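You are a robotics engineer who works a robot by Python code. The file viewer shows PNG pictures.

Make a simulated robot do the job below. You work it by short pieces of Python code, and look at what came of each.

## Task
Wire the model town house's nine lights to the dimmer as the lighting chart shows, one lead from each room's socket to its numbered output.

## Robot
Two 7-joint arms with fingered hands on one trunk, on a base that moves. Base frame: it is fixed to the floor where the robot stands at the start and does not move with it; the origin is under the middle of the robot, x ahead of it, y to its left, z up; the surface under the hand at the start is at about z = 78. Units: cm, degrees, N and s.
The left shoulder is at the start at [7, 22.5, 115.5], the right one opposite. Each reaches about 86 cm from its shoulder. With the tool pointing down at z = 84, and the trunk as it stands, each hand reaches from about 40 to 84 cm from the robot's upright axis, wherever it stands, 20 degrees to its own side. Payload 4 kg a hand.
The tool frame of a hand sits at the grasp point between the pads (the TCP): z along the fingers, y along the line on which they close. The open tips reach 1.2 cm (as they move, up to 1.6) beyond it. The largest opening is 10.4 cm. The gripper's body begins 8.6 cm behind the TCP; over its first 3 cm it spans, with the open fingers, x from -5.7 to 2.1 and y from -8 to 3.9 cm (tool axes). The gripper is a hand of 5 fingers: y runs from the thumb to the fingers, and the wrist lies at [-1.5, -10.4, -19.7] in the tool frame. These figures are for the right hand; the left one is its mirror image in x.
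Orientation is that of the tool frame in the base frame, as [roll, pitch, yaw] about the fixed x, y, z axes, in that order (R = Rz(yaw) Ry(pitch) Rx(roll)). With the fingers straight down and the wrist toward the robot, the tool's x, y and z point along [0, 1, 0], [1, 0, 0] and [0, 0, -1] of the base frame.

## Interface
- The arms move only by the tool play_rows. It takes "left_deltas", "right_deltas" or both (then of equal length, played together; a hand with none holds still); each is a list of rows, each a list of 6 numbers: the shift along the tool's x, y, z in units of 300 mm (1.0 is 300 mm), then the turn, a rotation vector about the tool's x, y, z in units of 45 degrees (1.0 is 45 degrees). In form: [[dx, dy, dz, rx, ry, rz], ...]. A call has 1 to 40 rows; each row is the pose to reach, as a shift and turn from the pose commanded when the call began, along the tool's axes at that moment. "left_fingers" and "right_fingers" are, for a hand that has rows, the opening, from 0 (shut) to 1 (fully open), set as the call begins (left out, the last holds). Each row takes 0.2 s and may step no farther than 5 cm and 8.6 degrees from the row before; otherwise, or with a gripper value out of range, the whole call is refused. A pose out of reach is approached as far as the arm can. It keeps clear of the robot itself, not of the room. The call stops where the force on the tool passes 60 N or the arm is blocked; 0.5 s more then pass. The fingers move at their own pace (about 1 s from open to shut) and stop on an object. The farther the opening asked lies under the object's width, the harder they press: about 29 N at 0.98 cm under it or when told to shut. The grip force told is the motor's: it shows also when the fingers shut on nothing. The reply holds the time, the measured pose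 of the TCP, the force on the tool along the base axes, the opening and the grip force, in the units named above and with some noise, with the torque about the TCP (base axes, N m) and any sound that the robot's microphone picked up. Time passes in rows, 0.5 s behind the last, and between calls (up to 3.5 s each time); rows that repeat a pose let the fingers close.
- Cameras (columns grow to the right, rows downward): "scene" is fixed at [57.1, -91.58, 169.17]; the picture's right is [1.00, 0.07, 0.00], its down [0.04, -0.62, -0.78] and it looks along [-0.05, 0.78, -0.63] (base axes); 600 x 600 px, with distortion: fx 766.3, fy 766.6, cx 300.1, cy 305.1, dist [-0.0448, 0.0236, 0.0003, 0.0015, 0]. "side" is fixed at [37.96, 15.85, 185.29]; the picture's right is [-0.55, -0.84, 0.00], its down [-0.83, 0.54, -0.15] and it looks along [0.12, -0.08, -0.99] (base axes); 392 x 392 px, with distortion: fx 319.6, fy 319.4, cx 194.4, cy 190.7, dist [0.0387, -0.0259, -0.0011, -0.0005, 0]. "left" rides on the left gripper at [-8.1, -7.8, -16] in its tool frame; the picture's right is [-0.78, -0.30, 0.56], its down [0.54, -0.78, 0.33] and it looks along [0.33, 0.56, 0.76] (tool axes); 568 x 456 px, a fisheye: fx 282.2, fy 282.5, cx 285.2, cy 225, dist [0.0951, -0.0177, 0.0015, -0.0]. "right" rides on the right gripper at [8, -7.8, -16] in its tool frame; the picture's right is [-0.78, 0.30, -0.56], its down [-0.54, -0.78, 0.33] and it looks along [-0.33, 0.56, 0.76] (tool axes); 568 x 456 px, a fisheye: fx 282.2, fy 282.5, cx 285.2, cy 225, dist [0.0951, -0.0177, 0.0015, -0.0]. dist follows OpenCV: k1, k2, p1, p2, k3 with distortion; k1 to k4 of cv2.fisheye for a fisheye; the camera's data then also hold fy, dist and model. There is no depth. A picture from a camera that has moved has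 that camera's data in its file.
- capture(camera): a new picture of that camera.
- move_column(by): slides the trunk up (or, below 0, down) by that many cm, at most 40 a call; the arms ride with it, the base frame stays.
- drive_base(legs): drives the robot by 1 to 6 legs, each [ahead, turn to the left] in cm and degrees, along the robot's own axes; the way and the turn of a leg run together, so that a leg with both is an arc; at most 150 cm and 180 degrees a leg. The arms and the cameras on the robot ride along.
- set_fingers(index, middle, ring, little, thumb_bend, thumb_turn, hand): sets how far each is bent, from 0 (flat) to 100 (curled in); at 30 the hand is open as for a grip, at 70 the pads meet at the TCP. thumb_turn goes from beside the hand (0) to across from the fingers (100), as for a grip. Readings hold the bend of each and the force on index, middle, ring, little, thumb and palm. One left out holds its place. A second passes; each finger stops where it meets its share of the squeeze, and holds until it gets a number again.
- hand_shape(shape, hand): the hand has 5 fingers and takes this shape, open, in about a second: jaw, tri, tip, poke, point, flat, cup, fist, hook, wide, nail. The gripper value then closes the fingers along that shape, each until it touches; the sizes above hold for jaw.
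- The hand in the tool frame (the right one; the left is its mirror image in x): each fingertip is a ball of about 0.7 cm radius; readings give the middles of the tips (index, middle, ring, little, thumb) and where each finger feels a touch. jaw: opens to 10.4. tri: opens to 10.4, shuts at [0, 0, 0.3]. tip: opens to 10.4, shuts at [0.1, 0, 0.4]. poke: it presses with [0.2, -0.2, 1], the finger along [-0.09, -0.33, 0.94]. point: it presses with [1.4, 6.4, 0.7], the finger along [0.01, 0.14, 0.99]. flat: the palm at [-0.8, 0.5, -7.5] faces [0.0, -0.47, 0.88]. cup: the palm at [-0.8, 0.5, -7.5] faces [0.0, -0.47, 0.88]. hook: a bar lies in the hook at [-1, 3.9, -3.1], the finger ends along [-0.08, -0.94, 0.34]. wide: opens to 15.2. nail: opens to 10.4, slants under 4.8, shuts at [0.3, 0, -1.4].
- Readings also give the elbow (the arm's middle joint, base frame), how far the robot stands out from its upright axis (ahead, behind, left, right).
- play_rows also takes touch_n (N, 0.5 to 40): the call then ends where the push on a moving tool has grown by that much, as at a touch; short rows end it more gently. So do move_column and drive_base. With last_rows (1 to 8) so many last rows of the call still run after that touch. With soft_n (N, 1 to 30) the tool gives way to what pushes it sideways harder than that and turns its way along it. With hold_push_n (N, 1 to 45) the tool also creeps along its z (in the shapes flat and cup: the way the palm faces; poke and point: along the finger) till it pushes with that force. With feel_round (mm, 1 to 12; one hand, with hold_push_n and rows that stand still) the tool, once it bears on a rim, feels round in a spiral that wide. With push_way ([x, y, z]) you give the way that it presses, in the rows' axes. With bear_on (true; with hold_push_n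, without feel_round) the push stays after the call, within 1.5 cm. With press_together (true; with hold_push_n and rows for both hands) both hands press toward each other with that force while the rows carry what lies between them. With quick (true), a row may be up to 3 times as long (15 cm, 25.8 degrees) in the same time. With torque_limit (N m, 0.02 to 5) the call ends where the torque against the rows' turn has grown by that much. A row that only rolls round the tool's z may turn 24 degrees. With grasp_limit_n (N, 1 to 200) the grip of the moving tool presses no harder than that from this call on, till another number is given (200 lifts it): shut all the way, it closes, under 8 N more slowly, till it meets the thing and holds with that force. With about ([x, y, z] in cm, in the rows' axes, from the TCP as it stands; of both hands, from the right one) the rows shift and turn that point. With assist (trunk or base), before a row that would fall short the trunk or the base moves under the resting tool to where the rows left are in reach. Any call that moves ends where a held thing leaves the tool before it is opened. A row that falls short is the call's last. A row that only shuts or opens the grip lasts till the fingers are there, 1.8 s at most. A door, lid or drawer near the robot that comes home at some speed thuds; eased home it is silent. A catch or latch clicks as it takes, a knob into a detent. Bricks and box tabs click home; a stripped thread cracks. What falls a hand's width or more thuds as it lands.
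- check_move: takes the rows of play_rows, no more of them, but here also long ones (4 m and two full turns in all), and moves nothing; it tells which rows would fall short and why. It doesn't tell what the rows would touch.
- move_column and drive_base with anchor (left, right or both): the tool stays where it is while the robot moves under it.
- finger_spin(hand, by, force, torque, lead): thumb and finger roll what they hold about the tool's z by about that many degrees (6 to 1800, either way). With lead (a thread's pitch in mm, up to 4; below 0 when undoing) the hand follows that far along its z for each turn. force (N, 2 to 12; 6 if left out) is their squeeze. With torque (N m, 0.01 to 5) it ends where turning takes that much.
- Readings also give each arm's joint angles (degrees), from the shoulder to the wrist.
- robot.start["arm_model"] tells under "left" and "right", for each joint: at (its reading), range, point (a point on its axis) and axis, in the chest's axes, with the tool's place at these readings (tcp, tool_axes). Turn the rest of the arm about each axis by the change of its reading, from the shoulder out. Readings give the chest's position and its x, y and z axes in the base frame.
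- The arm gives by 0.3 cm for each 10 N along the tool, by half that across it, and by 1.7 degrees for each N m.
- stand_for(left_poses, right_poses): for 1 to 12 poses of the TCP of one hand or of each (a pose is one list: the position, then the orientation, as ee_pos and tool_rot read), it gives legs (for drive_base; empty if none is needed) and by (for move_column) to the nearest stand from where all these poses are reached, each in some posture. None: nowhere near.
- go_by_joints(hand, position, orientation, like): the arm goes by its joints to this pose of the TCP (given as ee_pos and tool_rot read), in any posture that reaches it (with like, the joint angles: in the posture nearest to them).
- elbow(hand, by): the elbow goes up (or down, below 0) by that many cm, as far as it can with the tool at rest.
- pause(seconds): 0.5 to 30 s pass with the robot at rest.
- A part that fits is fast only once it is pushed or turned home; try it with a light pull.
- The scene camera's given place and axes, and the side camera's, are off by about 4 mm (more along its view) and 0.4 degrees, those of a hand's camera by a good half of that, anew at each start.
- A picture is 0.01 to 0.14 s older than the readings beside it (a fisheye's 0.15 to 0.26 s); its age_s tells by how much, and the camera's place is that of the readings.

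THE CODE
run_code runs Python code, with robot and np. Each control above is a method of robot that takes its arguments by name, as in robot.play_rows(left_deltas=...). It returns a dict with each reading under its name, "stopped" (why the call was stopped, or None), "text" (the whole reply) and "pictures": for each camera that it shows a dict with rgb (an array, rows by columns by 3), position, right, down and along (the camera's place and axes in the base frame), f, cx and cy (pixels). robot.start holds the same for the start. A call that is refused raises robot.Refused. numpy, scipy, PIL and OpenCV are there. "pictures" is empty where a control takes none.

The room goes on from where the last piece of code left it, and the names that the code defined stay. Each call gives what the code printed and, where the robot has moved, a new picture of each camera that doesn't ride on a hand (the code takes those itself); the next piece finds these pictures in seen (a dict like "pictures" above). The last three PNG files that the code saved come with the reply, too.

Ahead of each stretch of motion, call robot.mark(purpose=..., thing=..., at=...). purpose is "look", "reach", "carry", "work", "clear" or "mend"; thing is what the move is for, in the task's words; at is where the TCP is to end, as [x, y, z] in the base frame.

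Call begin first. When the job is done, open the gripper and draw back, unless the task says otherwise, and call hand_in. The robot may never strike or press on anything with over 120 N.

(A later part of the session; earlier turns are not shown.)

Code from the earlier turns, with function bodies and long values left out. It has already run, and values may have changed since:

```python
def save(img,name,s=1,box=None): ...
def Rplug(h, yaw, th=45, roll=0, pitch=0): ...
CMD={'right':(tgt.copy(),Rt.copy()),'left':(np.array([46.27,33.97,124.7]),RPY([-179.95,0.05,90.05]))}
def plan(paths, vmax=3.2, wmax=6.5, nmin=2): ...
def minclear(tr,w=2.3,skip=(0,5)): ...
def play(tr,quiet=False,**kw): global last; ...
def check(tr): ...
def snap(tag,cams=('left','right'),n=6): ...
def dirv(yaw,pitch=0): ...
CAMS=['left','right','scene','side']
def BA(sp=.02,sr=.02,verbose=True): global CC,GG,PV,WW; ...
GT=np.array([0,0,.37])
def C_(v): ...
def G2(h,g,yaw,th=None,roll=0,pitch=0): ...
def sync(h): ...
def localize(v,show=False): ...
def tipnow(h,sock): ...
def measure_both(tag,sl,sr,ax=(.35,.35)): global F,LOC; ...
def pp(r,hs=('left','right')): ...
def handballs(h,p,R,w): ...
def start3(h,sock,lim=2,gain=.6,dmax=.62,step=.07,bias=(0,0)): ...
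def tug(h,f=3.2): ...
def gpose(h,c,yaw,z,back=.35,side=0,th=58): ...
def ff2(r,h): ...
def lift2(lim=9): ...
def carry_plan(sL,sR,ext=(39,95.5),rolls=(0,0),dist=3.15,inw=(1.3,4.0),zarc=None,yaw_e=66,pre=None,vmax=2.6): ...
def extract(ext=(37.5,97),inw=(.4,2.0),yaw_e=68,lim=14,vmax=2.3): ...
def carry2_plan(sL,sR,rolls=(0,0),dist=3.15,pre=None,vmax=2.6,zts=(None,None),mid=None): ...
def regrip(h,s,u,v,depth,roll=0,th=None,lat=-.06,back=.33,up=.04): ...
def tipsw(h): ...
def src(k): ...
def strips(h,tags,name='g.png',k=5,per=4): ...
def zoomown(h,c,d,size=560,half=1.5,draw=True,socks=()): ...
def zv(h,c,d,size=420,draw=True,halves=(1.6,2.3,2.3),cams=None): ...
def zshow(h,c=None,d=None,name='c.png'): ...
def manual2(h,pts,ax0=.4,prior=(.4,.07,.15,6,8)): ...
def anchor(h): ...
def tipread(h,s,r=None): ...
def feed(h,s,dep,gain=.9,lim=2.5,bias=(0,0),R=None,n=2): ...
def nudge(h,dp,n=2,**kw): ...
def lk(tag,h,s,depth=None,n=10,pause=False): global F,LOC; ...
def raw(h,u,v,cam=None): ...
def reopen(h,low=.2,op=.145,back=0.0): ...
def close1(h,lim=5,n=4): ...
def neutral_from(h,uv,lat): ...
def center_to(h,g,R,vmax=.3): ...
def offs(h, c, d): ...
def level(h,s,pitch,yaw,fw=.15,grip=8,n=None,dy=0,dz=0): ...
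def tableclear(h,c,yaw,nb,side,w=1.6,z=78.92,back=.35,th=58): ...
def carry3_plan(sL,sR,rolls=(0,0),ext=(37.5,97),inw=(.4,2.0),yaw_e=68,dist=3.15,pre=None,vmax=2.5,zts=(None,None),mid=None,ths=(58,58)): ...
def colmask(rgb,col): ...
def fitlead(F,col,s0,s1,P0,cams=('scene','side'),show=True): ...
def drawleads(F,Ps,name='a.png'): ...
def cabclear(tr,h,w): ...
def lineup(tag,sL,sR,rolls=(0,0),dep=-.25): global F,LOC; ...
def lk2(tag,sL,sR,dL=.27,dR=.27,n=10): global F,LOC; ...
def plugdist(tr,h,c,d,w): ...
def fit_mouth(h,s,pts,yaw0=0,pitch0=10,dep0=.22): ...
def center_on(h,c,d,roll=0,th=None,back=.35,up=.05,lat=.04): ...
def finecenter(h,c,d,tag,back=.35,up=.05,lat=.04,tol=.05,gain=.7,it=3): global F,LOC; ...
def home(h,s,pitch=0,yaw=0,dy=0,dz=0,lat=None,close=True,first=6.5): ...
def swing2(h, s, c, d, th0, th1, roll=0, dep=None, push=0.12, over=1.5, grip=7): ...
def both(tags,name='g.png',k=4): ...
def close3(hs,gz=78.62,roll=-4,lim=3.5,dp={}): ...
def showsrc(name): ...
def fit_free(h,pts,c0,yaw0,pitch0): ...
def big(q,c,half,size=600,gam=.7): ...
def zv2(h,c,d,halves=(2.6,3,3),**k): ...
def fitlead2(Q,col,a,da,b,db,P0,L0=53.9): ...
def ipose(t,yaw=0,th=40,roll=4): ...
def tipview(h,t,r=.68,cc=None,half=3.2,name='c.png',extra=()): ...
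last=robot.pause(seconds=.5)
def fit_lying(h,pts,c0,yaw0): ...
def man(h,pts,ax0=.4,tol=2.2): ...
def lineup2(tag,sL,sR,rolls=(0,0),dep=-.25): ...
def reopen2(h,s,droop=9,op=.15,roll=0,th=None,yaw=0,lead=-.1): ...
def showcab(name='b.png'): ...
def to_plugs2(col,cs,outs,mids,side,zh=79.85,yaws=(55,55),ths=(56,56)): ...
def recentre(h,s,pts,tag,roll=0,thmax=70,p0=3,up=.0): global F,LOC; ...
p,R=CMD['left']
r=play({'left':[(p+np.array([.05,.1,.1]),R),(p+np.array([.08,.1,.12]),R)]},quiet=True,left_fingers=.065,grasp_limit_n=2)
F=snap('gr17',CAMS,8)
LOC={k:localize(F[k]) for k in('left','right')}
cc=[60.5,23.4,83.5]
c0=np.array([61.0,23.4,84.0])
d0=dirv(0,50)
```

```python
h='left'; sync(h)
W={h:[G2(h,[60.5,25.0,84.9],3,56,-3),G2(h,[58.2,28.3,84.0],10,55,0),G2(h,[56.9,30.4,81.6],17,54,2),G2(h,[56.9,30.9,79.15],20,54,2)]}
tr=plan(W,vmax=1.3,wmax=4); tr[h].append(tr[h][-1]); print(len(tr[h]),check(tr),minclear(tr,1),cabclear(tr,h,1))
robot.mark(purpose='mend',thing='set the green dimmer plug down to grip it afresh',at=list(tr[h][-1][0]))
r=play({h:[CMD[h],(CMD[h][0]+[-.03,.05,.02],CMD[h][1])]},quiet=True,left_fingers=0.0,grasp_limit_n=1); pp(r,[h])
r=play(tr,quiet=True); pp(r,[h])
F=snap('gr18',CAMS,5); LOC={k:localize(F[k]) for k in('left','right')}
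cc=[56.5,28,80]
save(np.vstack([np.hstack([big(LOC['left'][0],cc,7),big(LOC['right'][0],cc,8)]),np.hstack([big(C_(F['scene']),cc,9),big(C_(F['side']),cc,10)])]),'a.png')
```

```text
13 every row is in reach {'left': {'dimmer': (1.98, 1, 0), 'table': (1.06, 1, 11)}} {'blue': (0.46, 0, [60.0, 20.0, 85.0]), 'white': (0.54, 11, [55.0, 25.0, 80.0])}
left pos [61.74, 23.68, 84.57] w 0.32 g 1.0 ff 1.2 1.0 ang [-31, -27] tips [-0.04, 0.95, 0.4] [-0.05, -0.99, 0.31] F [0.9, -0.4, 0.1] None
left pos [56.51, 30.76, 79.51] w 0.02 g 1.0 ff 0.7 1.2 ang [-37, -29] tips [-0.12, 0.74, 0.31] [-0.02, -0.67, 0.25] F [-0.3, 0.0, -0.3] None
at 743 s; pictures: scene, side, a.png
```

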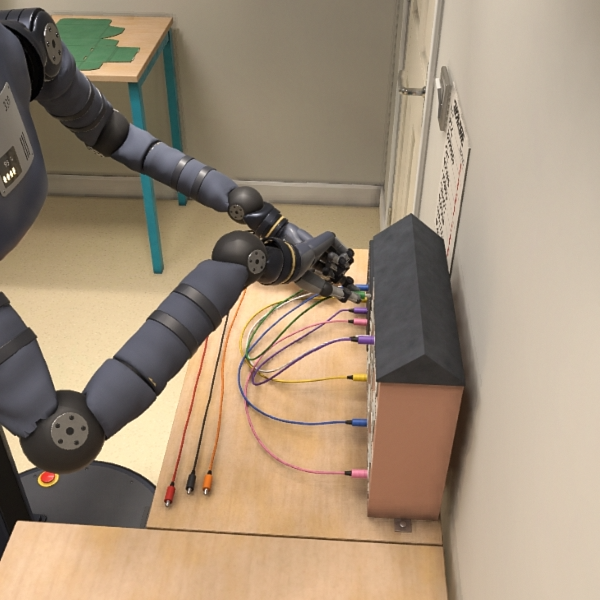

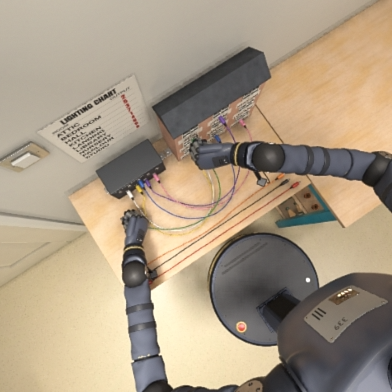

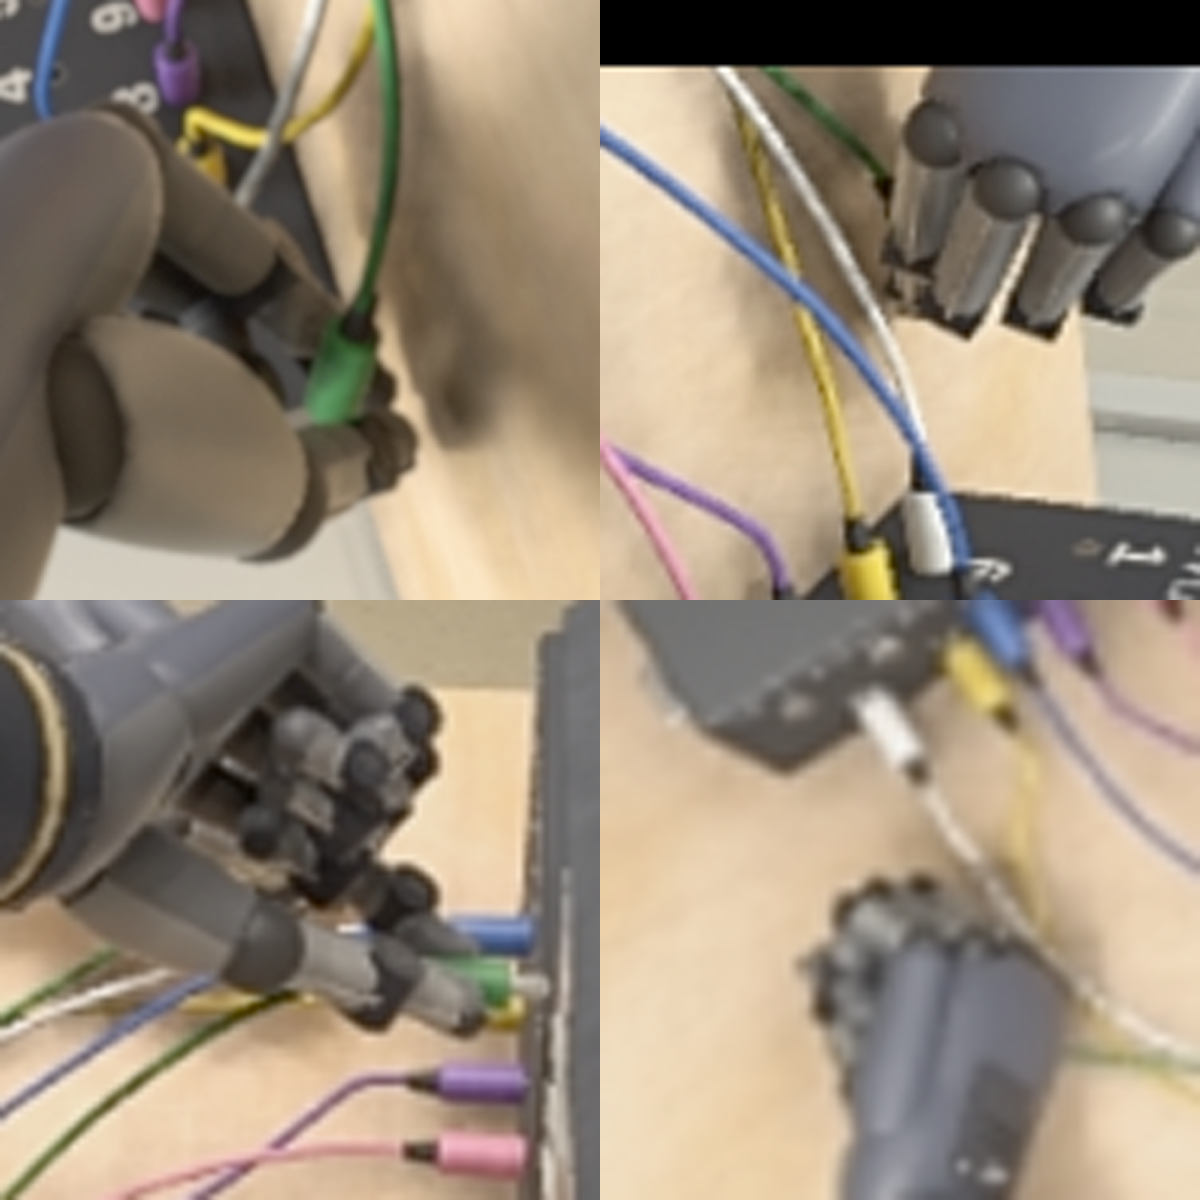

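```python
p,R=CMD[h]
r=play({h:[(p+[0,0,-.15],R),(p+[-.1,-.03,-.15],R),(p+[-.3,-.1,-.1],R)]},quiet=True,left_fingers=.19,grasp_limit_n=3.5); pp(r,[h])
F=snap('gr19',CAMS,6); LOC={k:localize(F[k],True) for k in('left','right')}
print(LOC[h][1],CMD[h][0],r['left_ee_pos'])
c0=np.array([55.9,30.5,78.57]); d0=dirv(25)
save(np.vstack([zv2('left',c0,d0,draw=False),zv2('left',c0,d0)]),'c.png')
cc=[56.5,28,80]
save(np.hstack([big(LOC['left'][0],cc,7),big(C_(F['side']),cc,8)]),'a.png')
```

```text
left pos [56.36, 30.65, 79.43] w 1.76 g 0.0 ff 0.0 0.0 ang None tips [0.03, 1.55, 0.44] [0.06, -1.68, 0.31] F [0.1, -0.4, -0.4] None
  localize left [ 0.02 -0.01 -0.    0.    0.01  0.  ] 2 pts, median err 0.12 max 0.1
  localize right [-0.07  0.05 -0.03 -0.05 -0.07  0.05] 20 pts, median err 0.21 max 0.6
[56.35489118 30.70228681 79.39267982] [56.32131182 30.69048873 79.26734806] [56.36, 30.65, 79.43]
   left relief end, rear, front, tip: [[218, 125], [217, 173], [215, 273], [214, 307]]
   right relief end, rear, front, tip: [[170, 112], [195, 163], [252, 281], [273, 325]]
   scene relief end, rear, front, tip: [[91, 248], [152, 234], [299, 200], [357, 186]]
at 744 s; pictures: scene, side, c.png, a.png
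```

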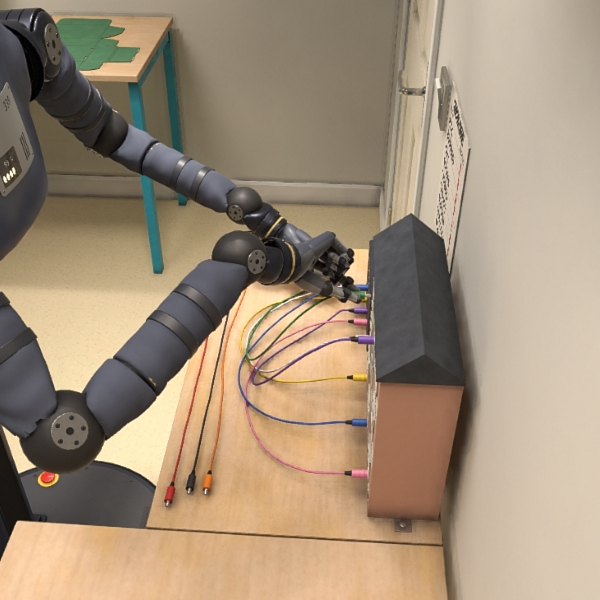

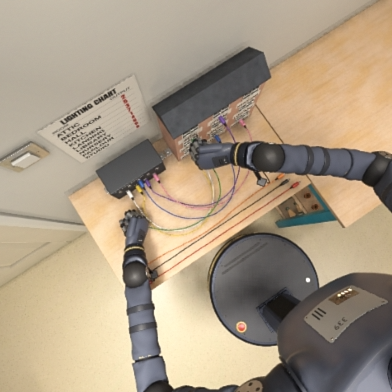

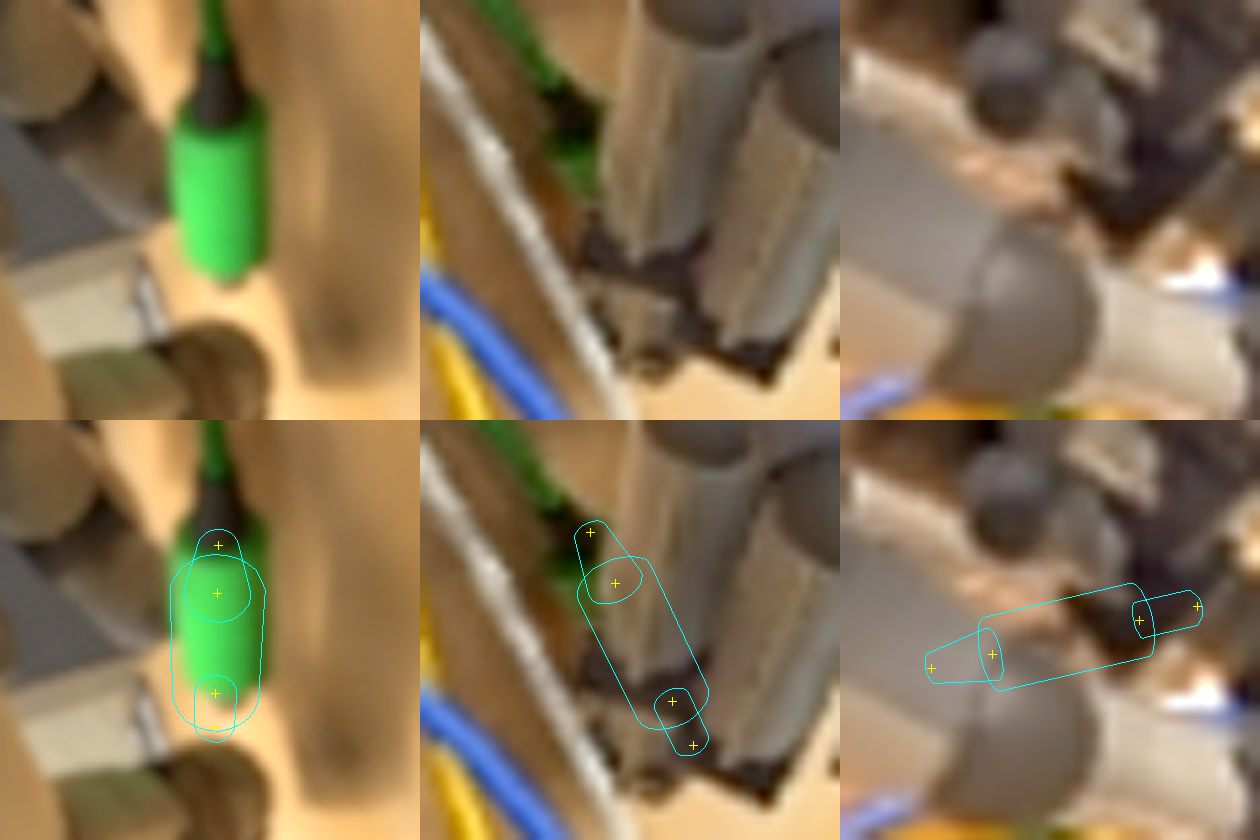

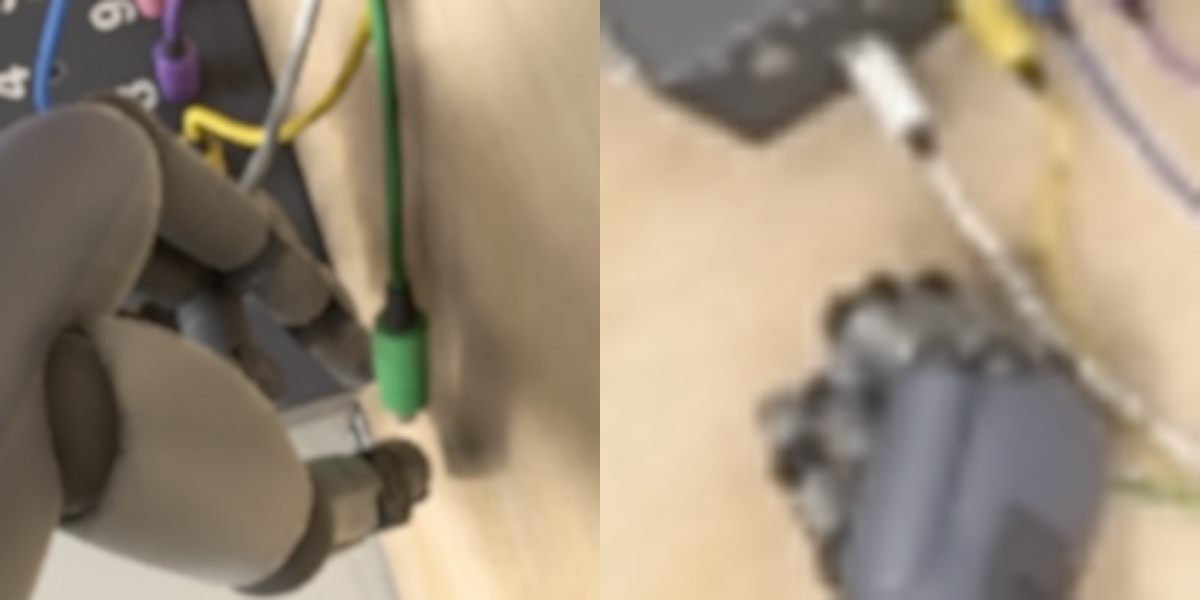

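```python
cG,dG=fit_lying('left',[('left',-1.2,220,117,4),('left',-2.2,216,58,6),('left',1.2,222,243,5),('right',-1.2,165,135,8),('right',-2.2,130,86,8)],c0,30)
save(np.vstack([zv2('left',cG,dG,draw=False),zv2('left',cG,dG)]),'c.png'); offs(h,cG,dG)
yw=np.degrees(np.arctan2(dG[1],dG[0]))
for th,ro in((58,-4),(55,-4),(54,-2)):
    R=Rplug(h,yw,th,ro); g=cG-dG*.4; g[2]=78.62; P,rr=handballs(h,g-R@GT,R,1.2); i=np.argmax(np.linalg.norm(P-g,axis=1)*(rr<2)); print(th,ro,P[25].round(1),rr[25],cabclear({h:[(g-R@GT,R)]},h,1.7))
```

```text
res [-0.7 -0.1 -0.3 -0.3  0.3 -0.1  0.9 -0.4  1.6 -0.1 -0.4 -0.2  0.1 -1.6] c [55.17 30.07 78.49] yaw 32.2
   left relief end, rear, front, tip: [[209, 107], [212, 166], [218, 289], [220, 331]]
   right relief end, rear, front, tip: [[154, 116], [183, 162], [249, 267], [274, 306]]
   scene relief end, rear, front, tip: [[101, 264], [159, 245], [298, 200], [352, 183]]
   plug from G: across -0.13 (want .04) up -0.67 (want -.05) pinch behind middle -1.63
58 -4 [33.9 27.  80.1] 1.6 {'white': (-0.48, 0, [54.0, 25.0, 80.0]), 'yellow': (0.62, 0, [54.0, 25.0, 79.0])}
55 -4 [34.  27.1 81.1] 1.6 {'white': (-0.39, 0, [54.0, 25.0, 80.0]), 'yellow': (0.79, 0, [54.0, 25.0, 79.0])}
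54 -2 [34.1 27.1 81.8] 1.6 {'white': (-0.48, 0, [54.0, 25.0, 80.0]), 'yellow': (0.72, 0, [54.0, 25.0, 79.0])}
at 744 s; pictures: c.png
```

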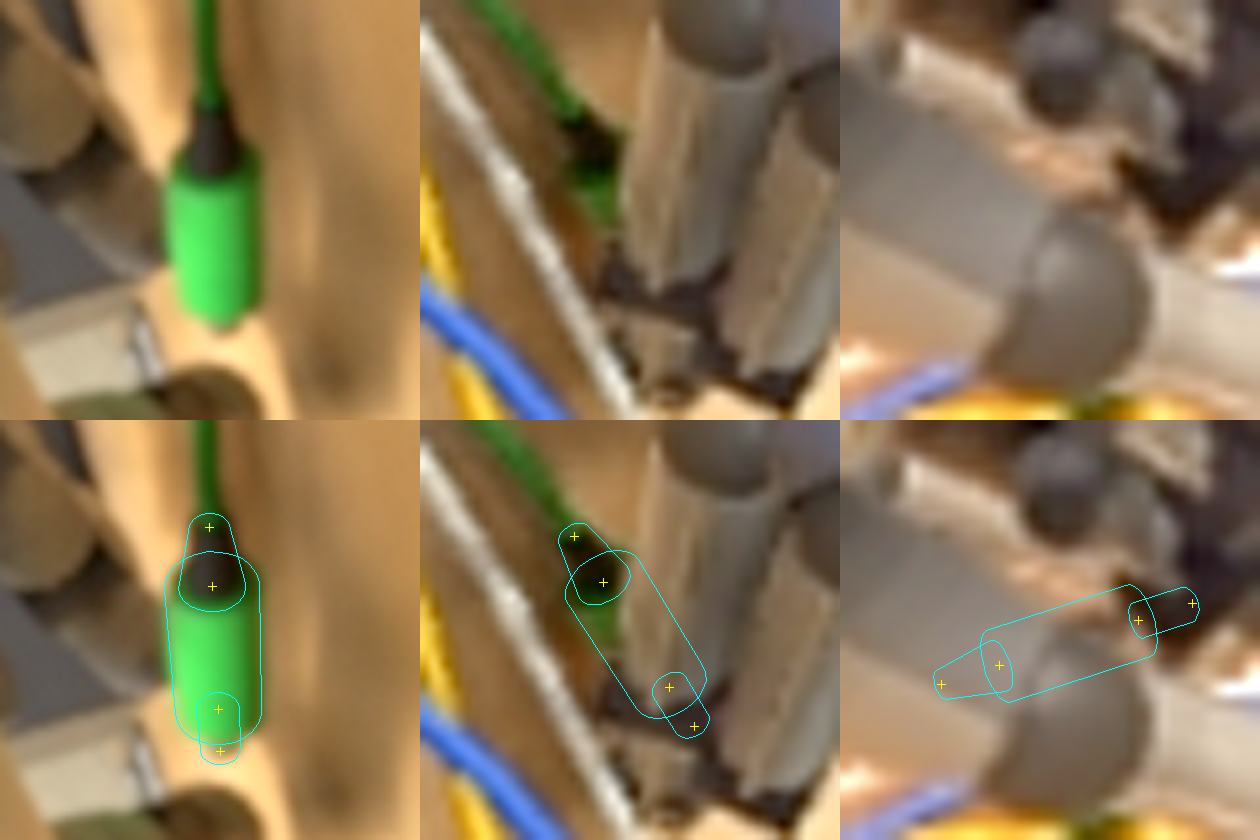

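```python
sync(h); p,R=gpose(h,cG,yw,78.98,back=.4,side=-.06)
robot.mark(purpose='reach',thing='the green lead\'s dimmer plug',at=list(p))
tr=plan({h:[(p,R)]},vmax=.6,wmax=3.5,nmin=4); tr[h].append(tr[h][-1]); r=play(tr,quiet=True); pp(r,[h])
F=snap('gr20',('left','right','scene'),5); LOC={k:localize(F[k],True) for k in('left','right')}
print(LOC[h][1],CMD[h][0],r['left_ee_pos']); offs(h,cG,dG); zshow(h,cG,dG)
```

```text
left pos [54.71, 29.79, 78.85] w 1.95 g 0.1 ff 0.1 0.7 ang [None, 52] tips [-0.07, 1.61, 0.4] [0.03, -1.81, 0.29] F [0.2, -0.8, 0.7] None
  localize left [ 0.01 -0.05 -0.04  0.05 -0.   -0.03] 4 pts, median err 0.54 max 1.0
  localize right [-0.08  0.06 -0.04 -0.05 -0.07  0.05] 20 pts, median err 0.21 max 0.5
[54.61831605 29.67469424 78.9179658 ] [54.57640498 29.6763554  78.98      ] [54.71, 29.79, 78.85]
   plug from G: across -0.04 (want .04) up -0.23 (want -.05) pinch behind middle 0.37
   left relief end, rear, front, tip: [[210, 110], [216, 170], [228, 294], [232, 336]]
   right relief end, rear, front, tip: [[136, 86], [174, 147], [261, 285], [293, 336]]
   scene relief end, rear, front, tip: [[65, 283], [142, 257], [327, 197], [399, 174]]
at 745 s; pictures: scene, side, c.png
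```

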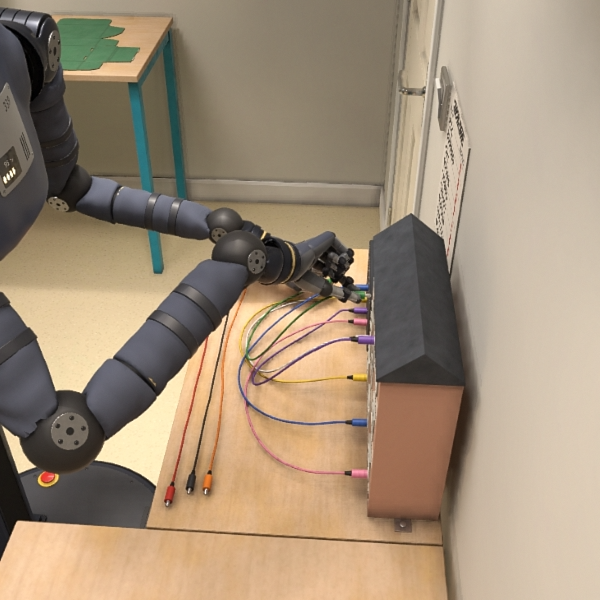

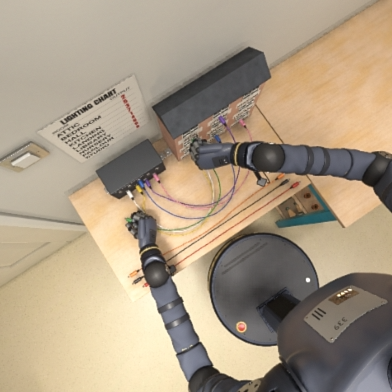

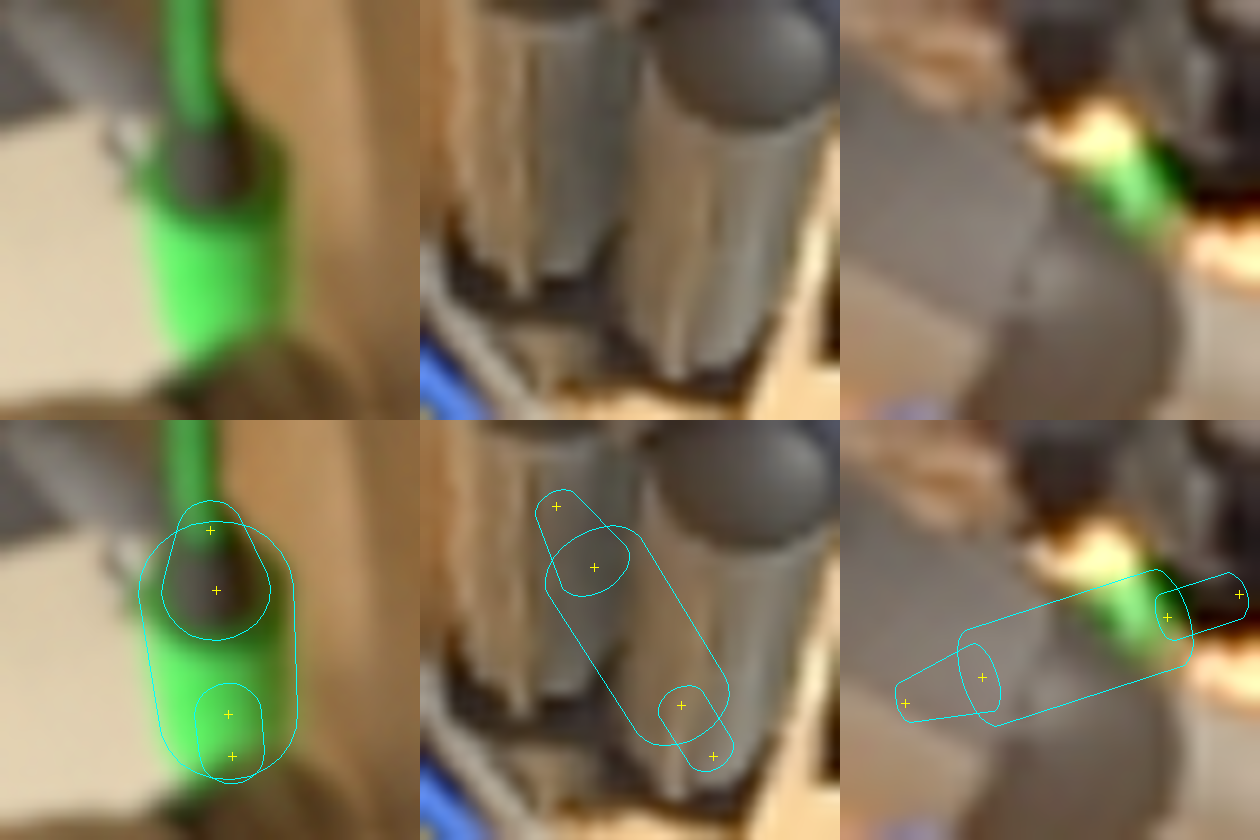

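```python
r=close3(['left'])
e=WW[2]+[-3.15,0,.28]
robot.mark(purpose='carry',thing='the green lead\'s plug to output 2',at=list(e))
p,R=CMD[h]; r=play({h:[(p+[0,-a,b],R) for a,b in((.02,.3),(.1,.9),(.25,1.7))]},quiet=True,grasp_limit_n=10); pp(r,[h])
if min(ff2(r,h))>2.5:
    W={h:[G2(h,[55.7,27.8,84.3],20,roll=-4),G2(h,[57.6,24.6,86.0],5,roll=-5),G2(h,e,0,roll=-5)]}
    tr=plan(W,vmax=1.3,wmax=4.5); tr[h].append(tr[h][-1]); print(len(tr[h]),check(tr),cabclear(tr,h,.8))
    r=play(tr,quiet=True); pp(r,[h])
    measure_both('gr21',2,None); zshow('left')
```

```text
left pos [54.58, 29.52, 78.8] w 0.11 g 3.4 ff 6.8 5.4 ang [10, 17] tips [-0.11, 1.03, 0.57] [0.2, -1.1, 0.4] F [-0.58, 0.4, 3.14] None
left pos [54.48, 29.27, 80.49] w 0.08 g 4.6 ff 6.5 6.5 ang [14, 11] tips [-0.08, 1.01, 0.48] [0.1, -1.11, 0.35] F [0.2, -0.7, 0.2] None
12 every row is in reach {'white': (1.31, 0, [55.0, 25.0, 80.0]), 'blue': (0.94, 10, [58.0, 20.0, 85.0])}
left pos [59.57, 23.48, 85.54] w 0.21 g 4.5 ff 6.2 6.2 ang [7, 18] tips [-0.08, 1.01, 0.48] [0.16, -1.11, 0.35] F [1.5, -0.4, -0.4] None
  localize left [ 0.   -0.08  0.    0.04 -0.02 -0.  ] 11 pts, median err 0.23 max 0.9
  localize right [-0.08  0.06 -0.02 -0.05 -0.07  0.05] 20 pts, median err 0.21 max 0.5
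  inhand left ax,lat,up,yaw,pitch [ 0.16  0.01  0.01 -0.05 -0.04] sd [0.03 0.04 0.03 0.3  0.3 ]
  inhand left ax,lat,up,yaw,pitch [-0.    0.05 -0.02 -0.09  0.37] sd [0.01 0.02 0.01 0.43 0.29]
   left ax 0.51 c [60.28 23.32 85.14] d [1.    0.003 0.01 ] tip [62.43 23.33 85.16]
    left tool [59.48 23.38 85.54] cmd [59.6 23.6 85.6] meas [59.56, 23.47, 85.52] tip-socket [-0.63 -0.25  0.03]
   left relief end, rear, front, tip: [[206, 109], [212, 169], [222, 293], [226, 335]]
   right relief end, rear, front, tip: [[194, 41], [206, 125], [235, 316], [246, 388]]
   scene relief end, rear, front, tip: [[27, 222], [115, 225], [325, 231], [409, 234]]
at 751 s; pictures: scene, side, a.png, c.png
```

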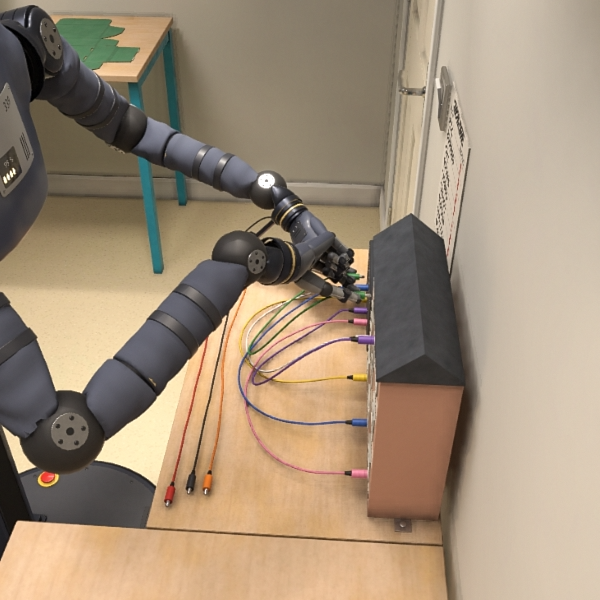

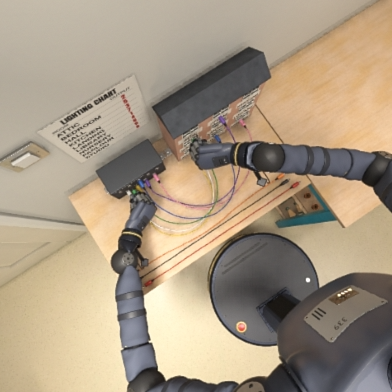

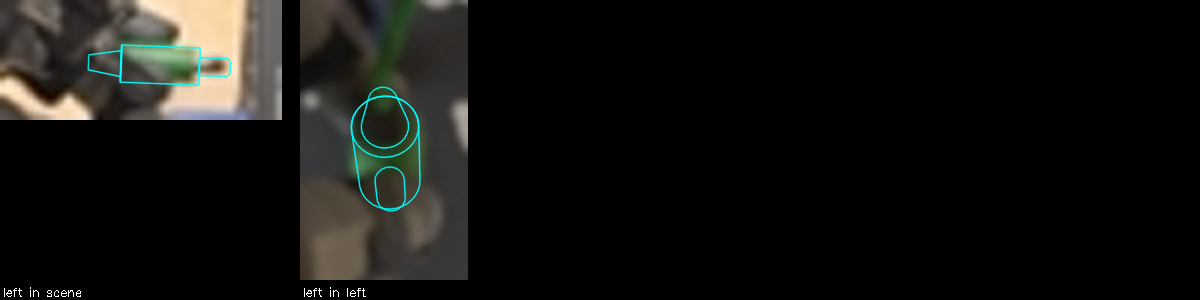

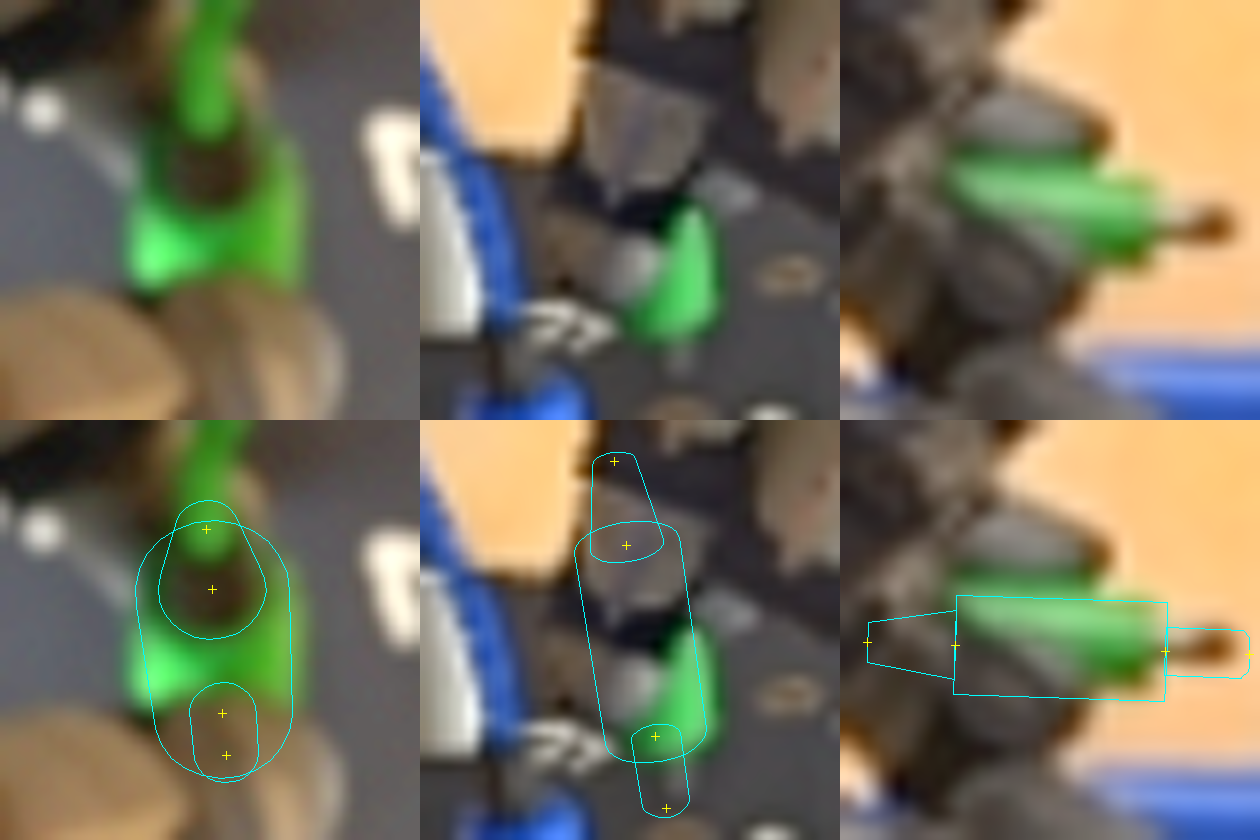

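```python
c,d=man('left',[('left',-1.2,213,172,4),('left',-2.2,207,112,7),('right',1.2,250,310,6),('right',2.0,260,368,10),('scene',1.2,315,221,5),('scene',2.15,396,227,5)],.42); print(tipnow('left',2)); offs('left',c,d)
lineup2('gr22',2,None,(-5,0))
```

```text
left x [-0.05  0.01 -0.01  1.59  0.3 ] sd [0.04 0.04 0.03 1.8  1.11] res [-0.2 -0.2  0.2  0.3 -0.5 -0.4 -0.5  0.2 -0.1 -0.1  0.4 -0.5 -0.1  0.1 -0.   0.3  0. ] 
   c [60.16 23.36 85.15] yaw,pitch [-1.5  0.7] tip [62.31 23.3  85.17]
[-0.75 -0.28  0.04]
   plug from G: across -0.03 (want .04) up -0.20 (want -.05) pinch behind middle 0.36
left move [ 0.51  0.2  -0.01] turn 1.6
left tip [-0.22  0.07 -0.06] tool [60.02 23.66 85.47] cmd [59.99 23.58 85.53] reading [60.12, 23.59, 85.48] (6.3, 6.2)
   left relief end, rear, front, tip: [[208, 114], [212, 171], [221, 288], [224, 328]]
   right relief end, rear, front, tip: [[198, 38], [208, 121], [234, 309], [243, 380]]
   scene relief end, rear, front, tip: [[31, 224], [118, 228], [328, 238], [412, 242]]
at 753 s; pictures: scene, side, b.png
```

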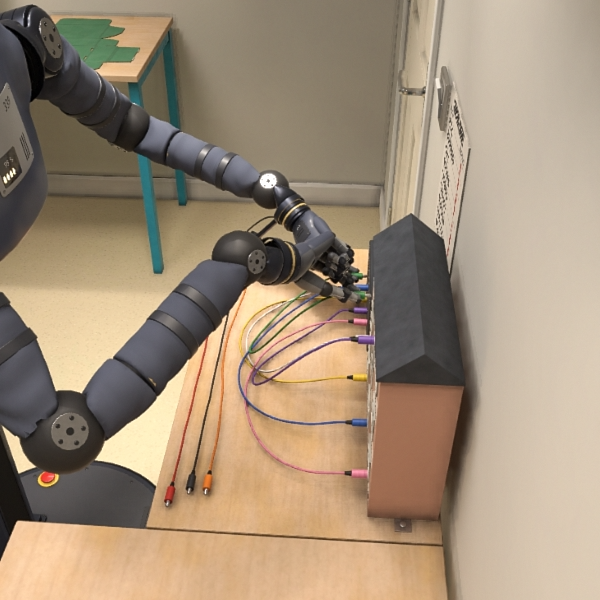

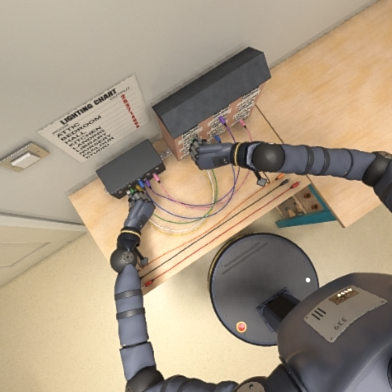

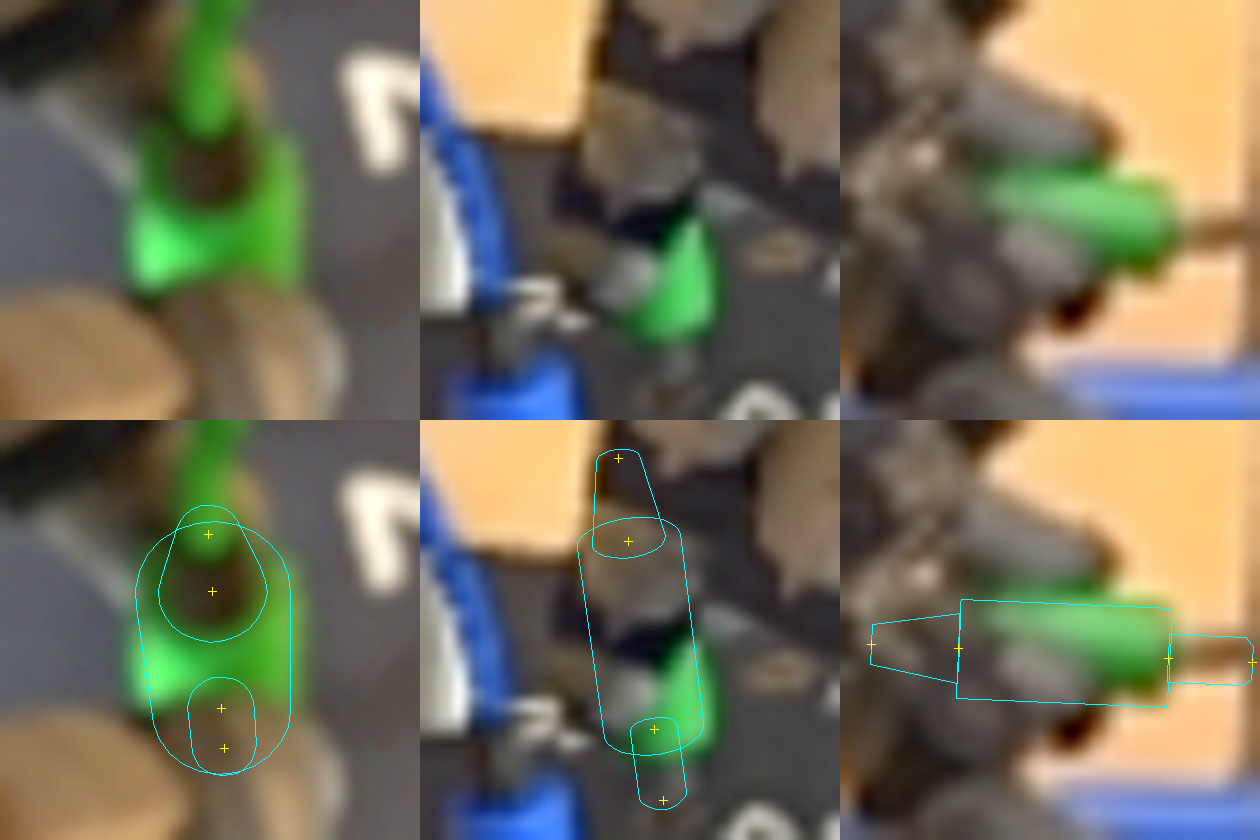

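```python
robot.mark(purpose='work',thing='start the green plug into output 2',at=list(CMD['left'][0]+[.6,0,0]))
start3('left',2,lim=3.2,gain=.7,dmax=.72,step=.08,bias=(0,0))
r=nudge('left',[.3,0,0],n=3)
lk('gr23','left',2,.27,n=5)
```

```text
left start: row depth 0.48 depth by reading 0.2 moved [ 0.42 -0.07  0.08] F [-1.0, -0.7, 0.0] ff 11.4 10.3 tips [-0.22, 1.1, 0.55] [0.21, -1.03, 0.26] the force on the tool changed by as much as w
left nudge [0.3, 0, 0] F [-3.37, -0.25, -0.21] ff (11.7, 10.9) None []
left rigid tip [ 0.3  -0.02 -0.05] tool [60.55 23.58 85.48] reading [60.58, 23.6, 85.57] cmd [60.75 23.53 85.57]
   left relief end, rear, front, tip: [[211, 112], [215, 170], [224, 289], [227, 330]]
   right relief end, rear, front, tip: [[202, 51], [214, 132], [239, 317], [249, 387]]
   scene relief end, rear, front, tip: [[25, 211], [113, 214], [323, 223], [406, 226]]
at 756 s; pictures: scene, side, c.png
```

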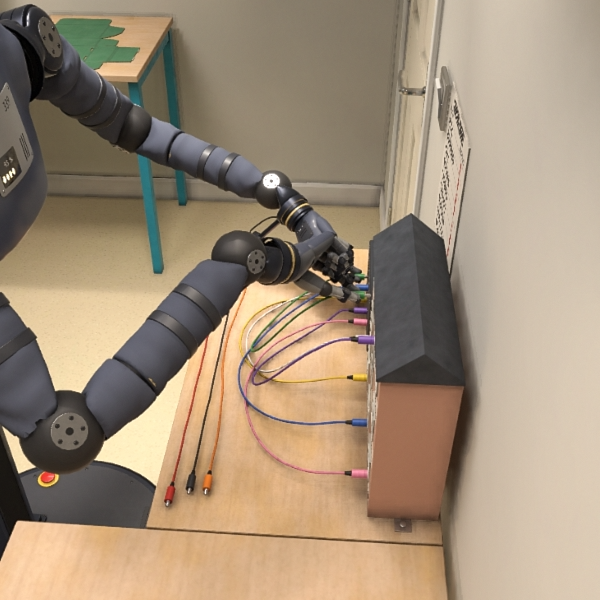

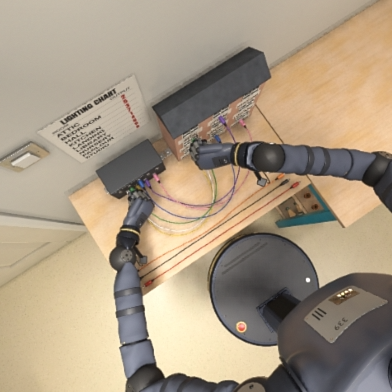

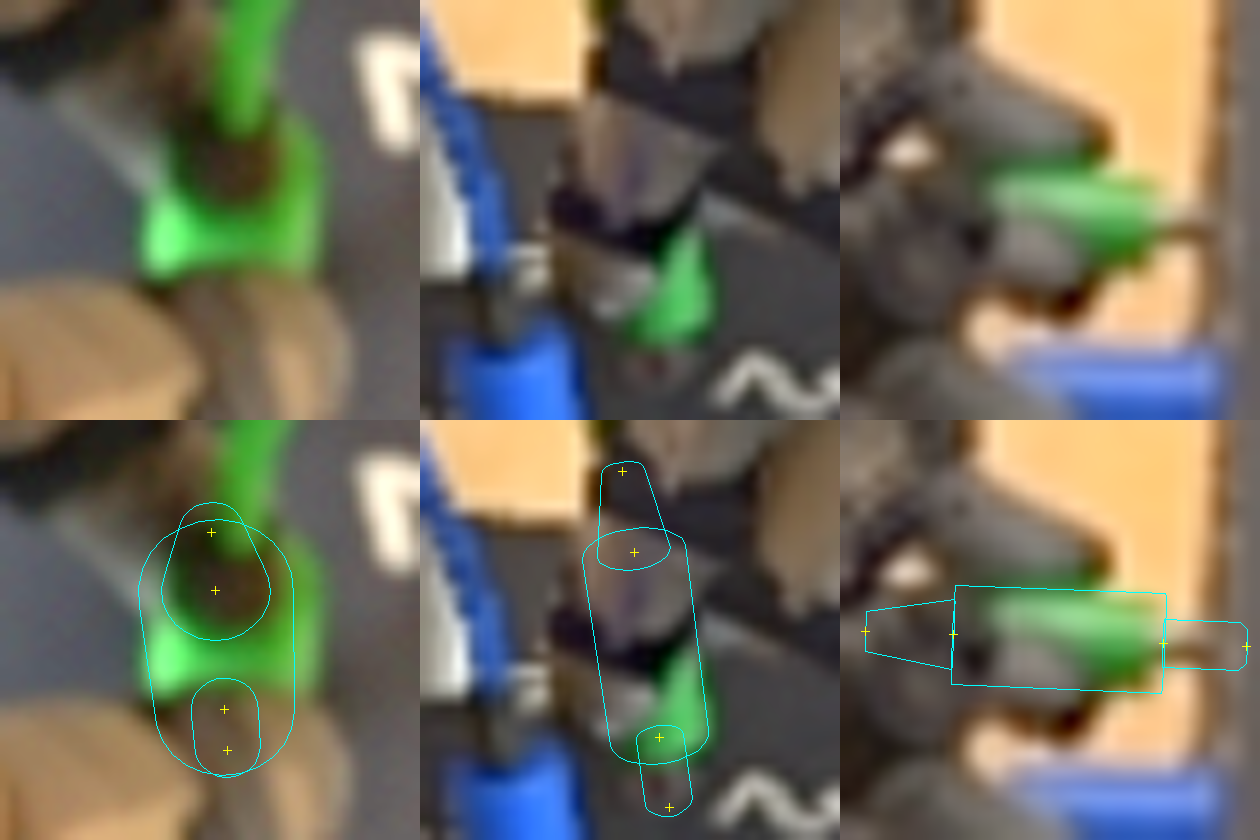

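```python
r=nudge('left',[.1,0,.14],n=2)
F['left']=snap('gr24',('left',),3)['left']; LOC['left']=localize(F['left']); print(LOC['left'][1])
c,d=reopen2('left',2,droop=2,roll=-5,lead=0)
F=snap('gr25',('left','right','scene'),4); LOC={k:localize(F[k],True) for k in('left','right')}
zshow('left',c,d); offs('left',c,d); print(LOC['left'][1],CMD['left'][0],last['left_ee_pos'])
```

```text
left nudge [0.1, 0, 0.14] F [-4.56, 0.16, -0.55] ff (12.2, 11.4) None []
[60.62329223 23.59296674 85.59511435]
move G [-0.1   0.04 -0.3 ]
left open 1.55 (0.1, 0.0)
  localize left [ 0.03 -0.03 -0.05  0.03 -0.01 -0.01] 9 pts, median err 0.18 max 1.1
  localize right [-0.09 -0.02  0.01 -0.04 -0.05  0.08] 20 pts, median err 0.22 max 0.5
   left relief end, rear, front, tip: [[206, 111], [211, 172], [223, 297], [227, 340]]
   right relief end, rear, front, tip: [[192, 47], [207, 129], [239, 315], [252, 385]]
   scene relief end, rear, front, tip: [[25, 221], [113, 222], [323, 225], [406, 226]]
   plug from G: across 0.25 (want .04) up 0.00 (want -.05) pinch behind middle 0.36
[60.50859068 23.84334884 85.20812886] [60.51180652 23.64005627 85.28036364] [60.61, 23.78, 85.23]
at 760 s; pictures: scene, side, c.png
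```

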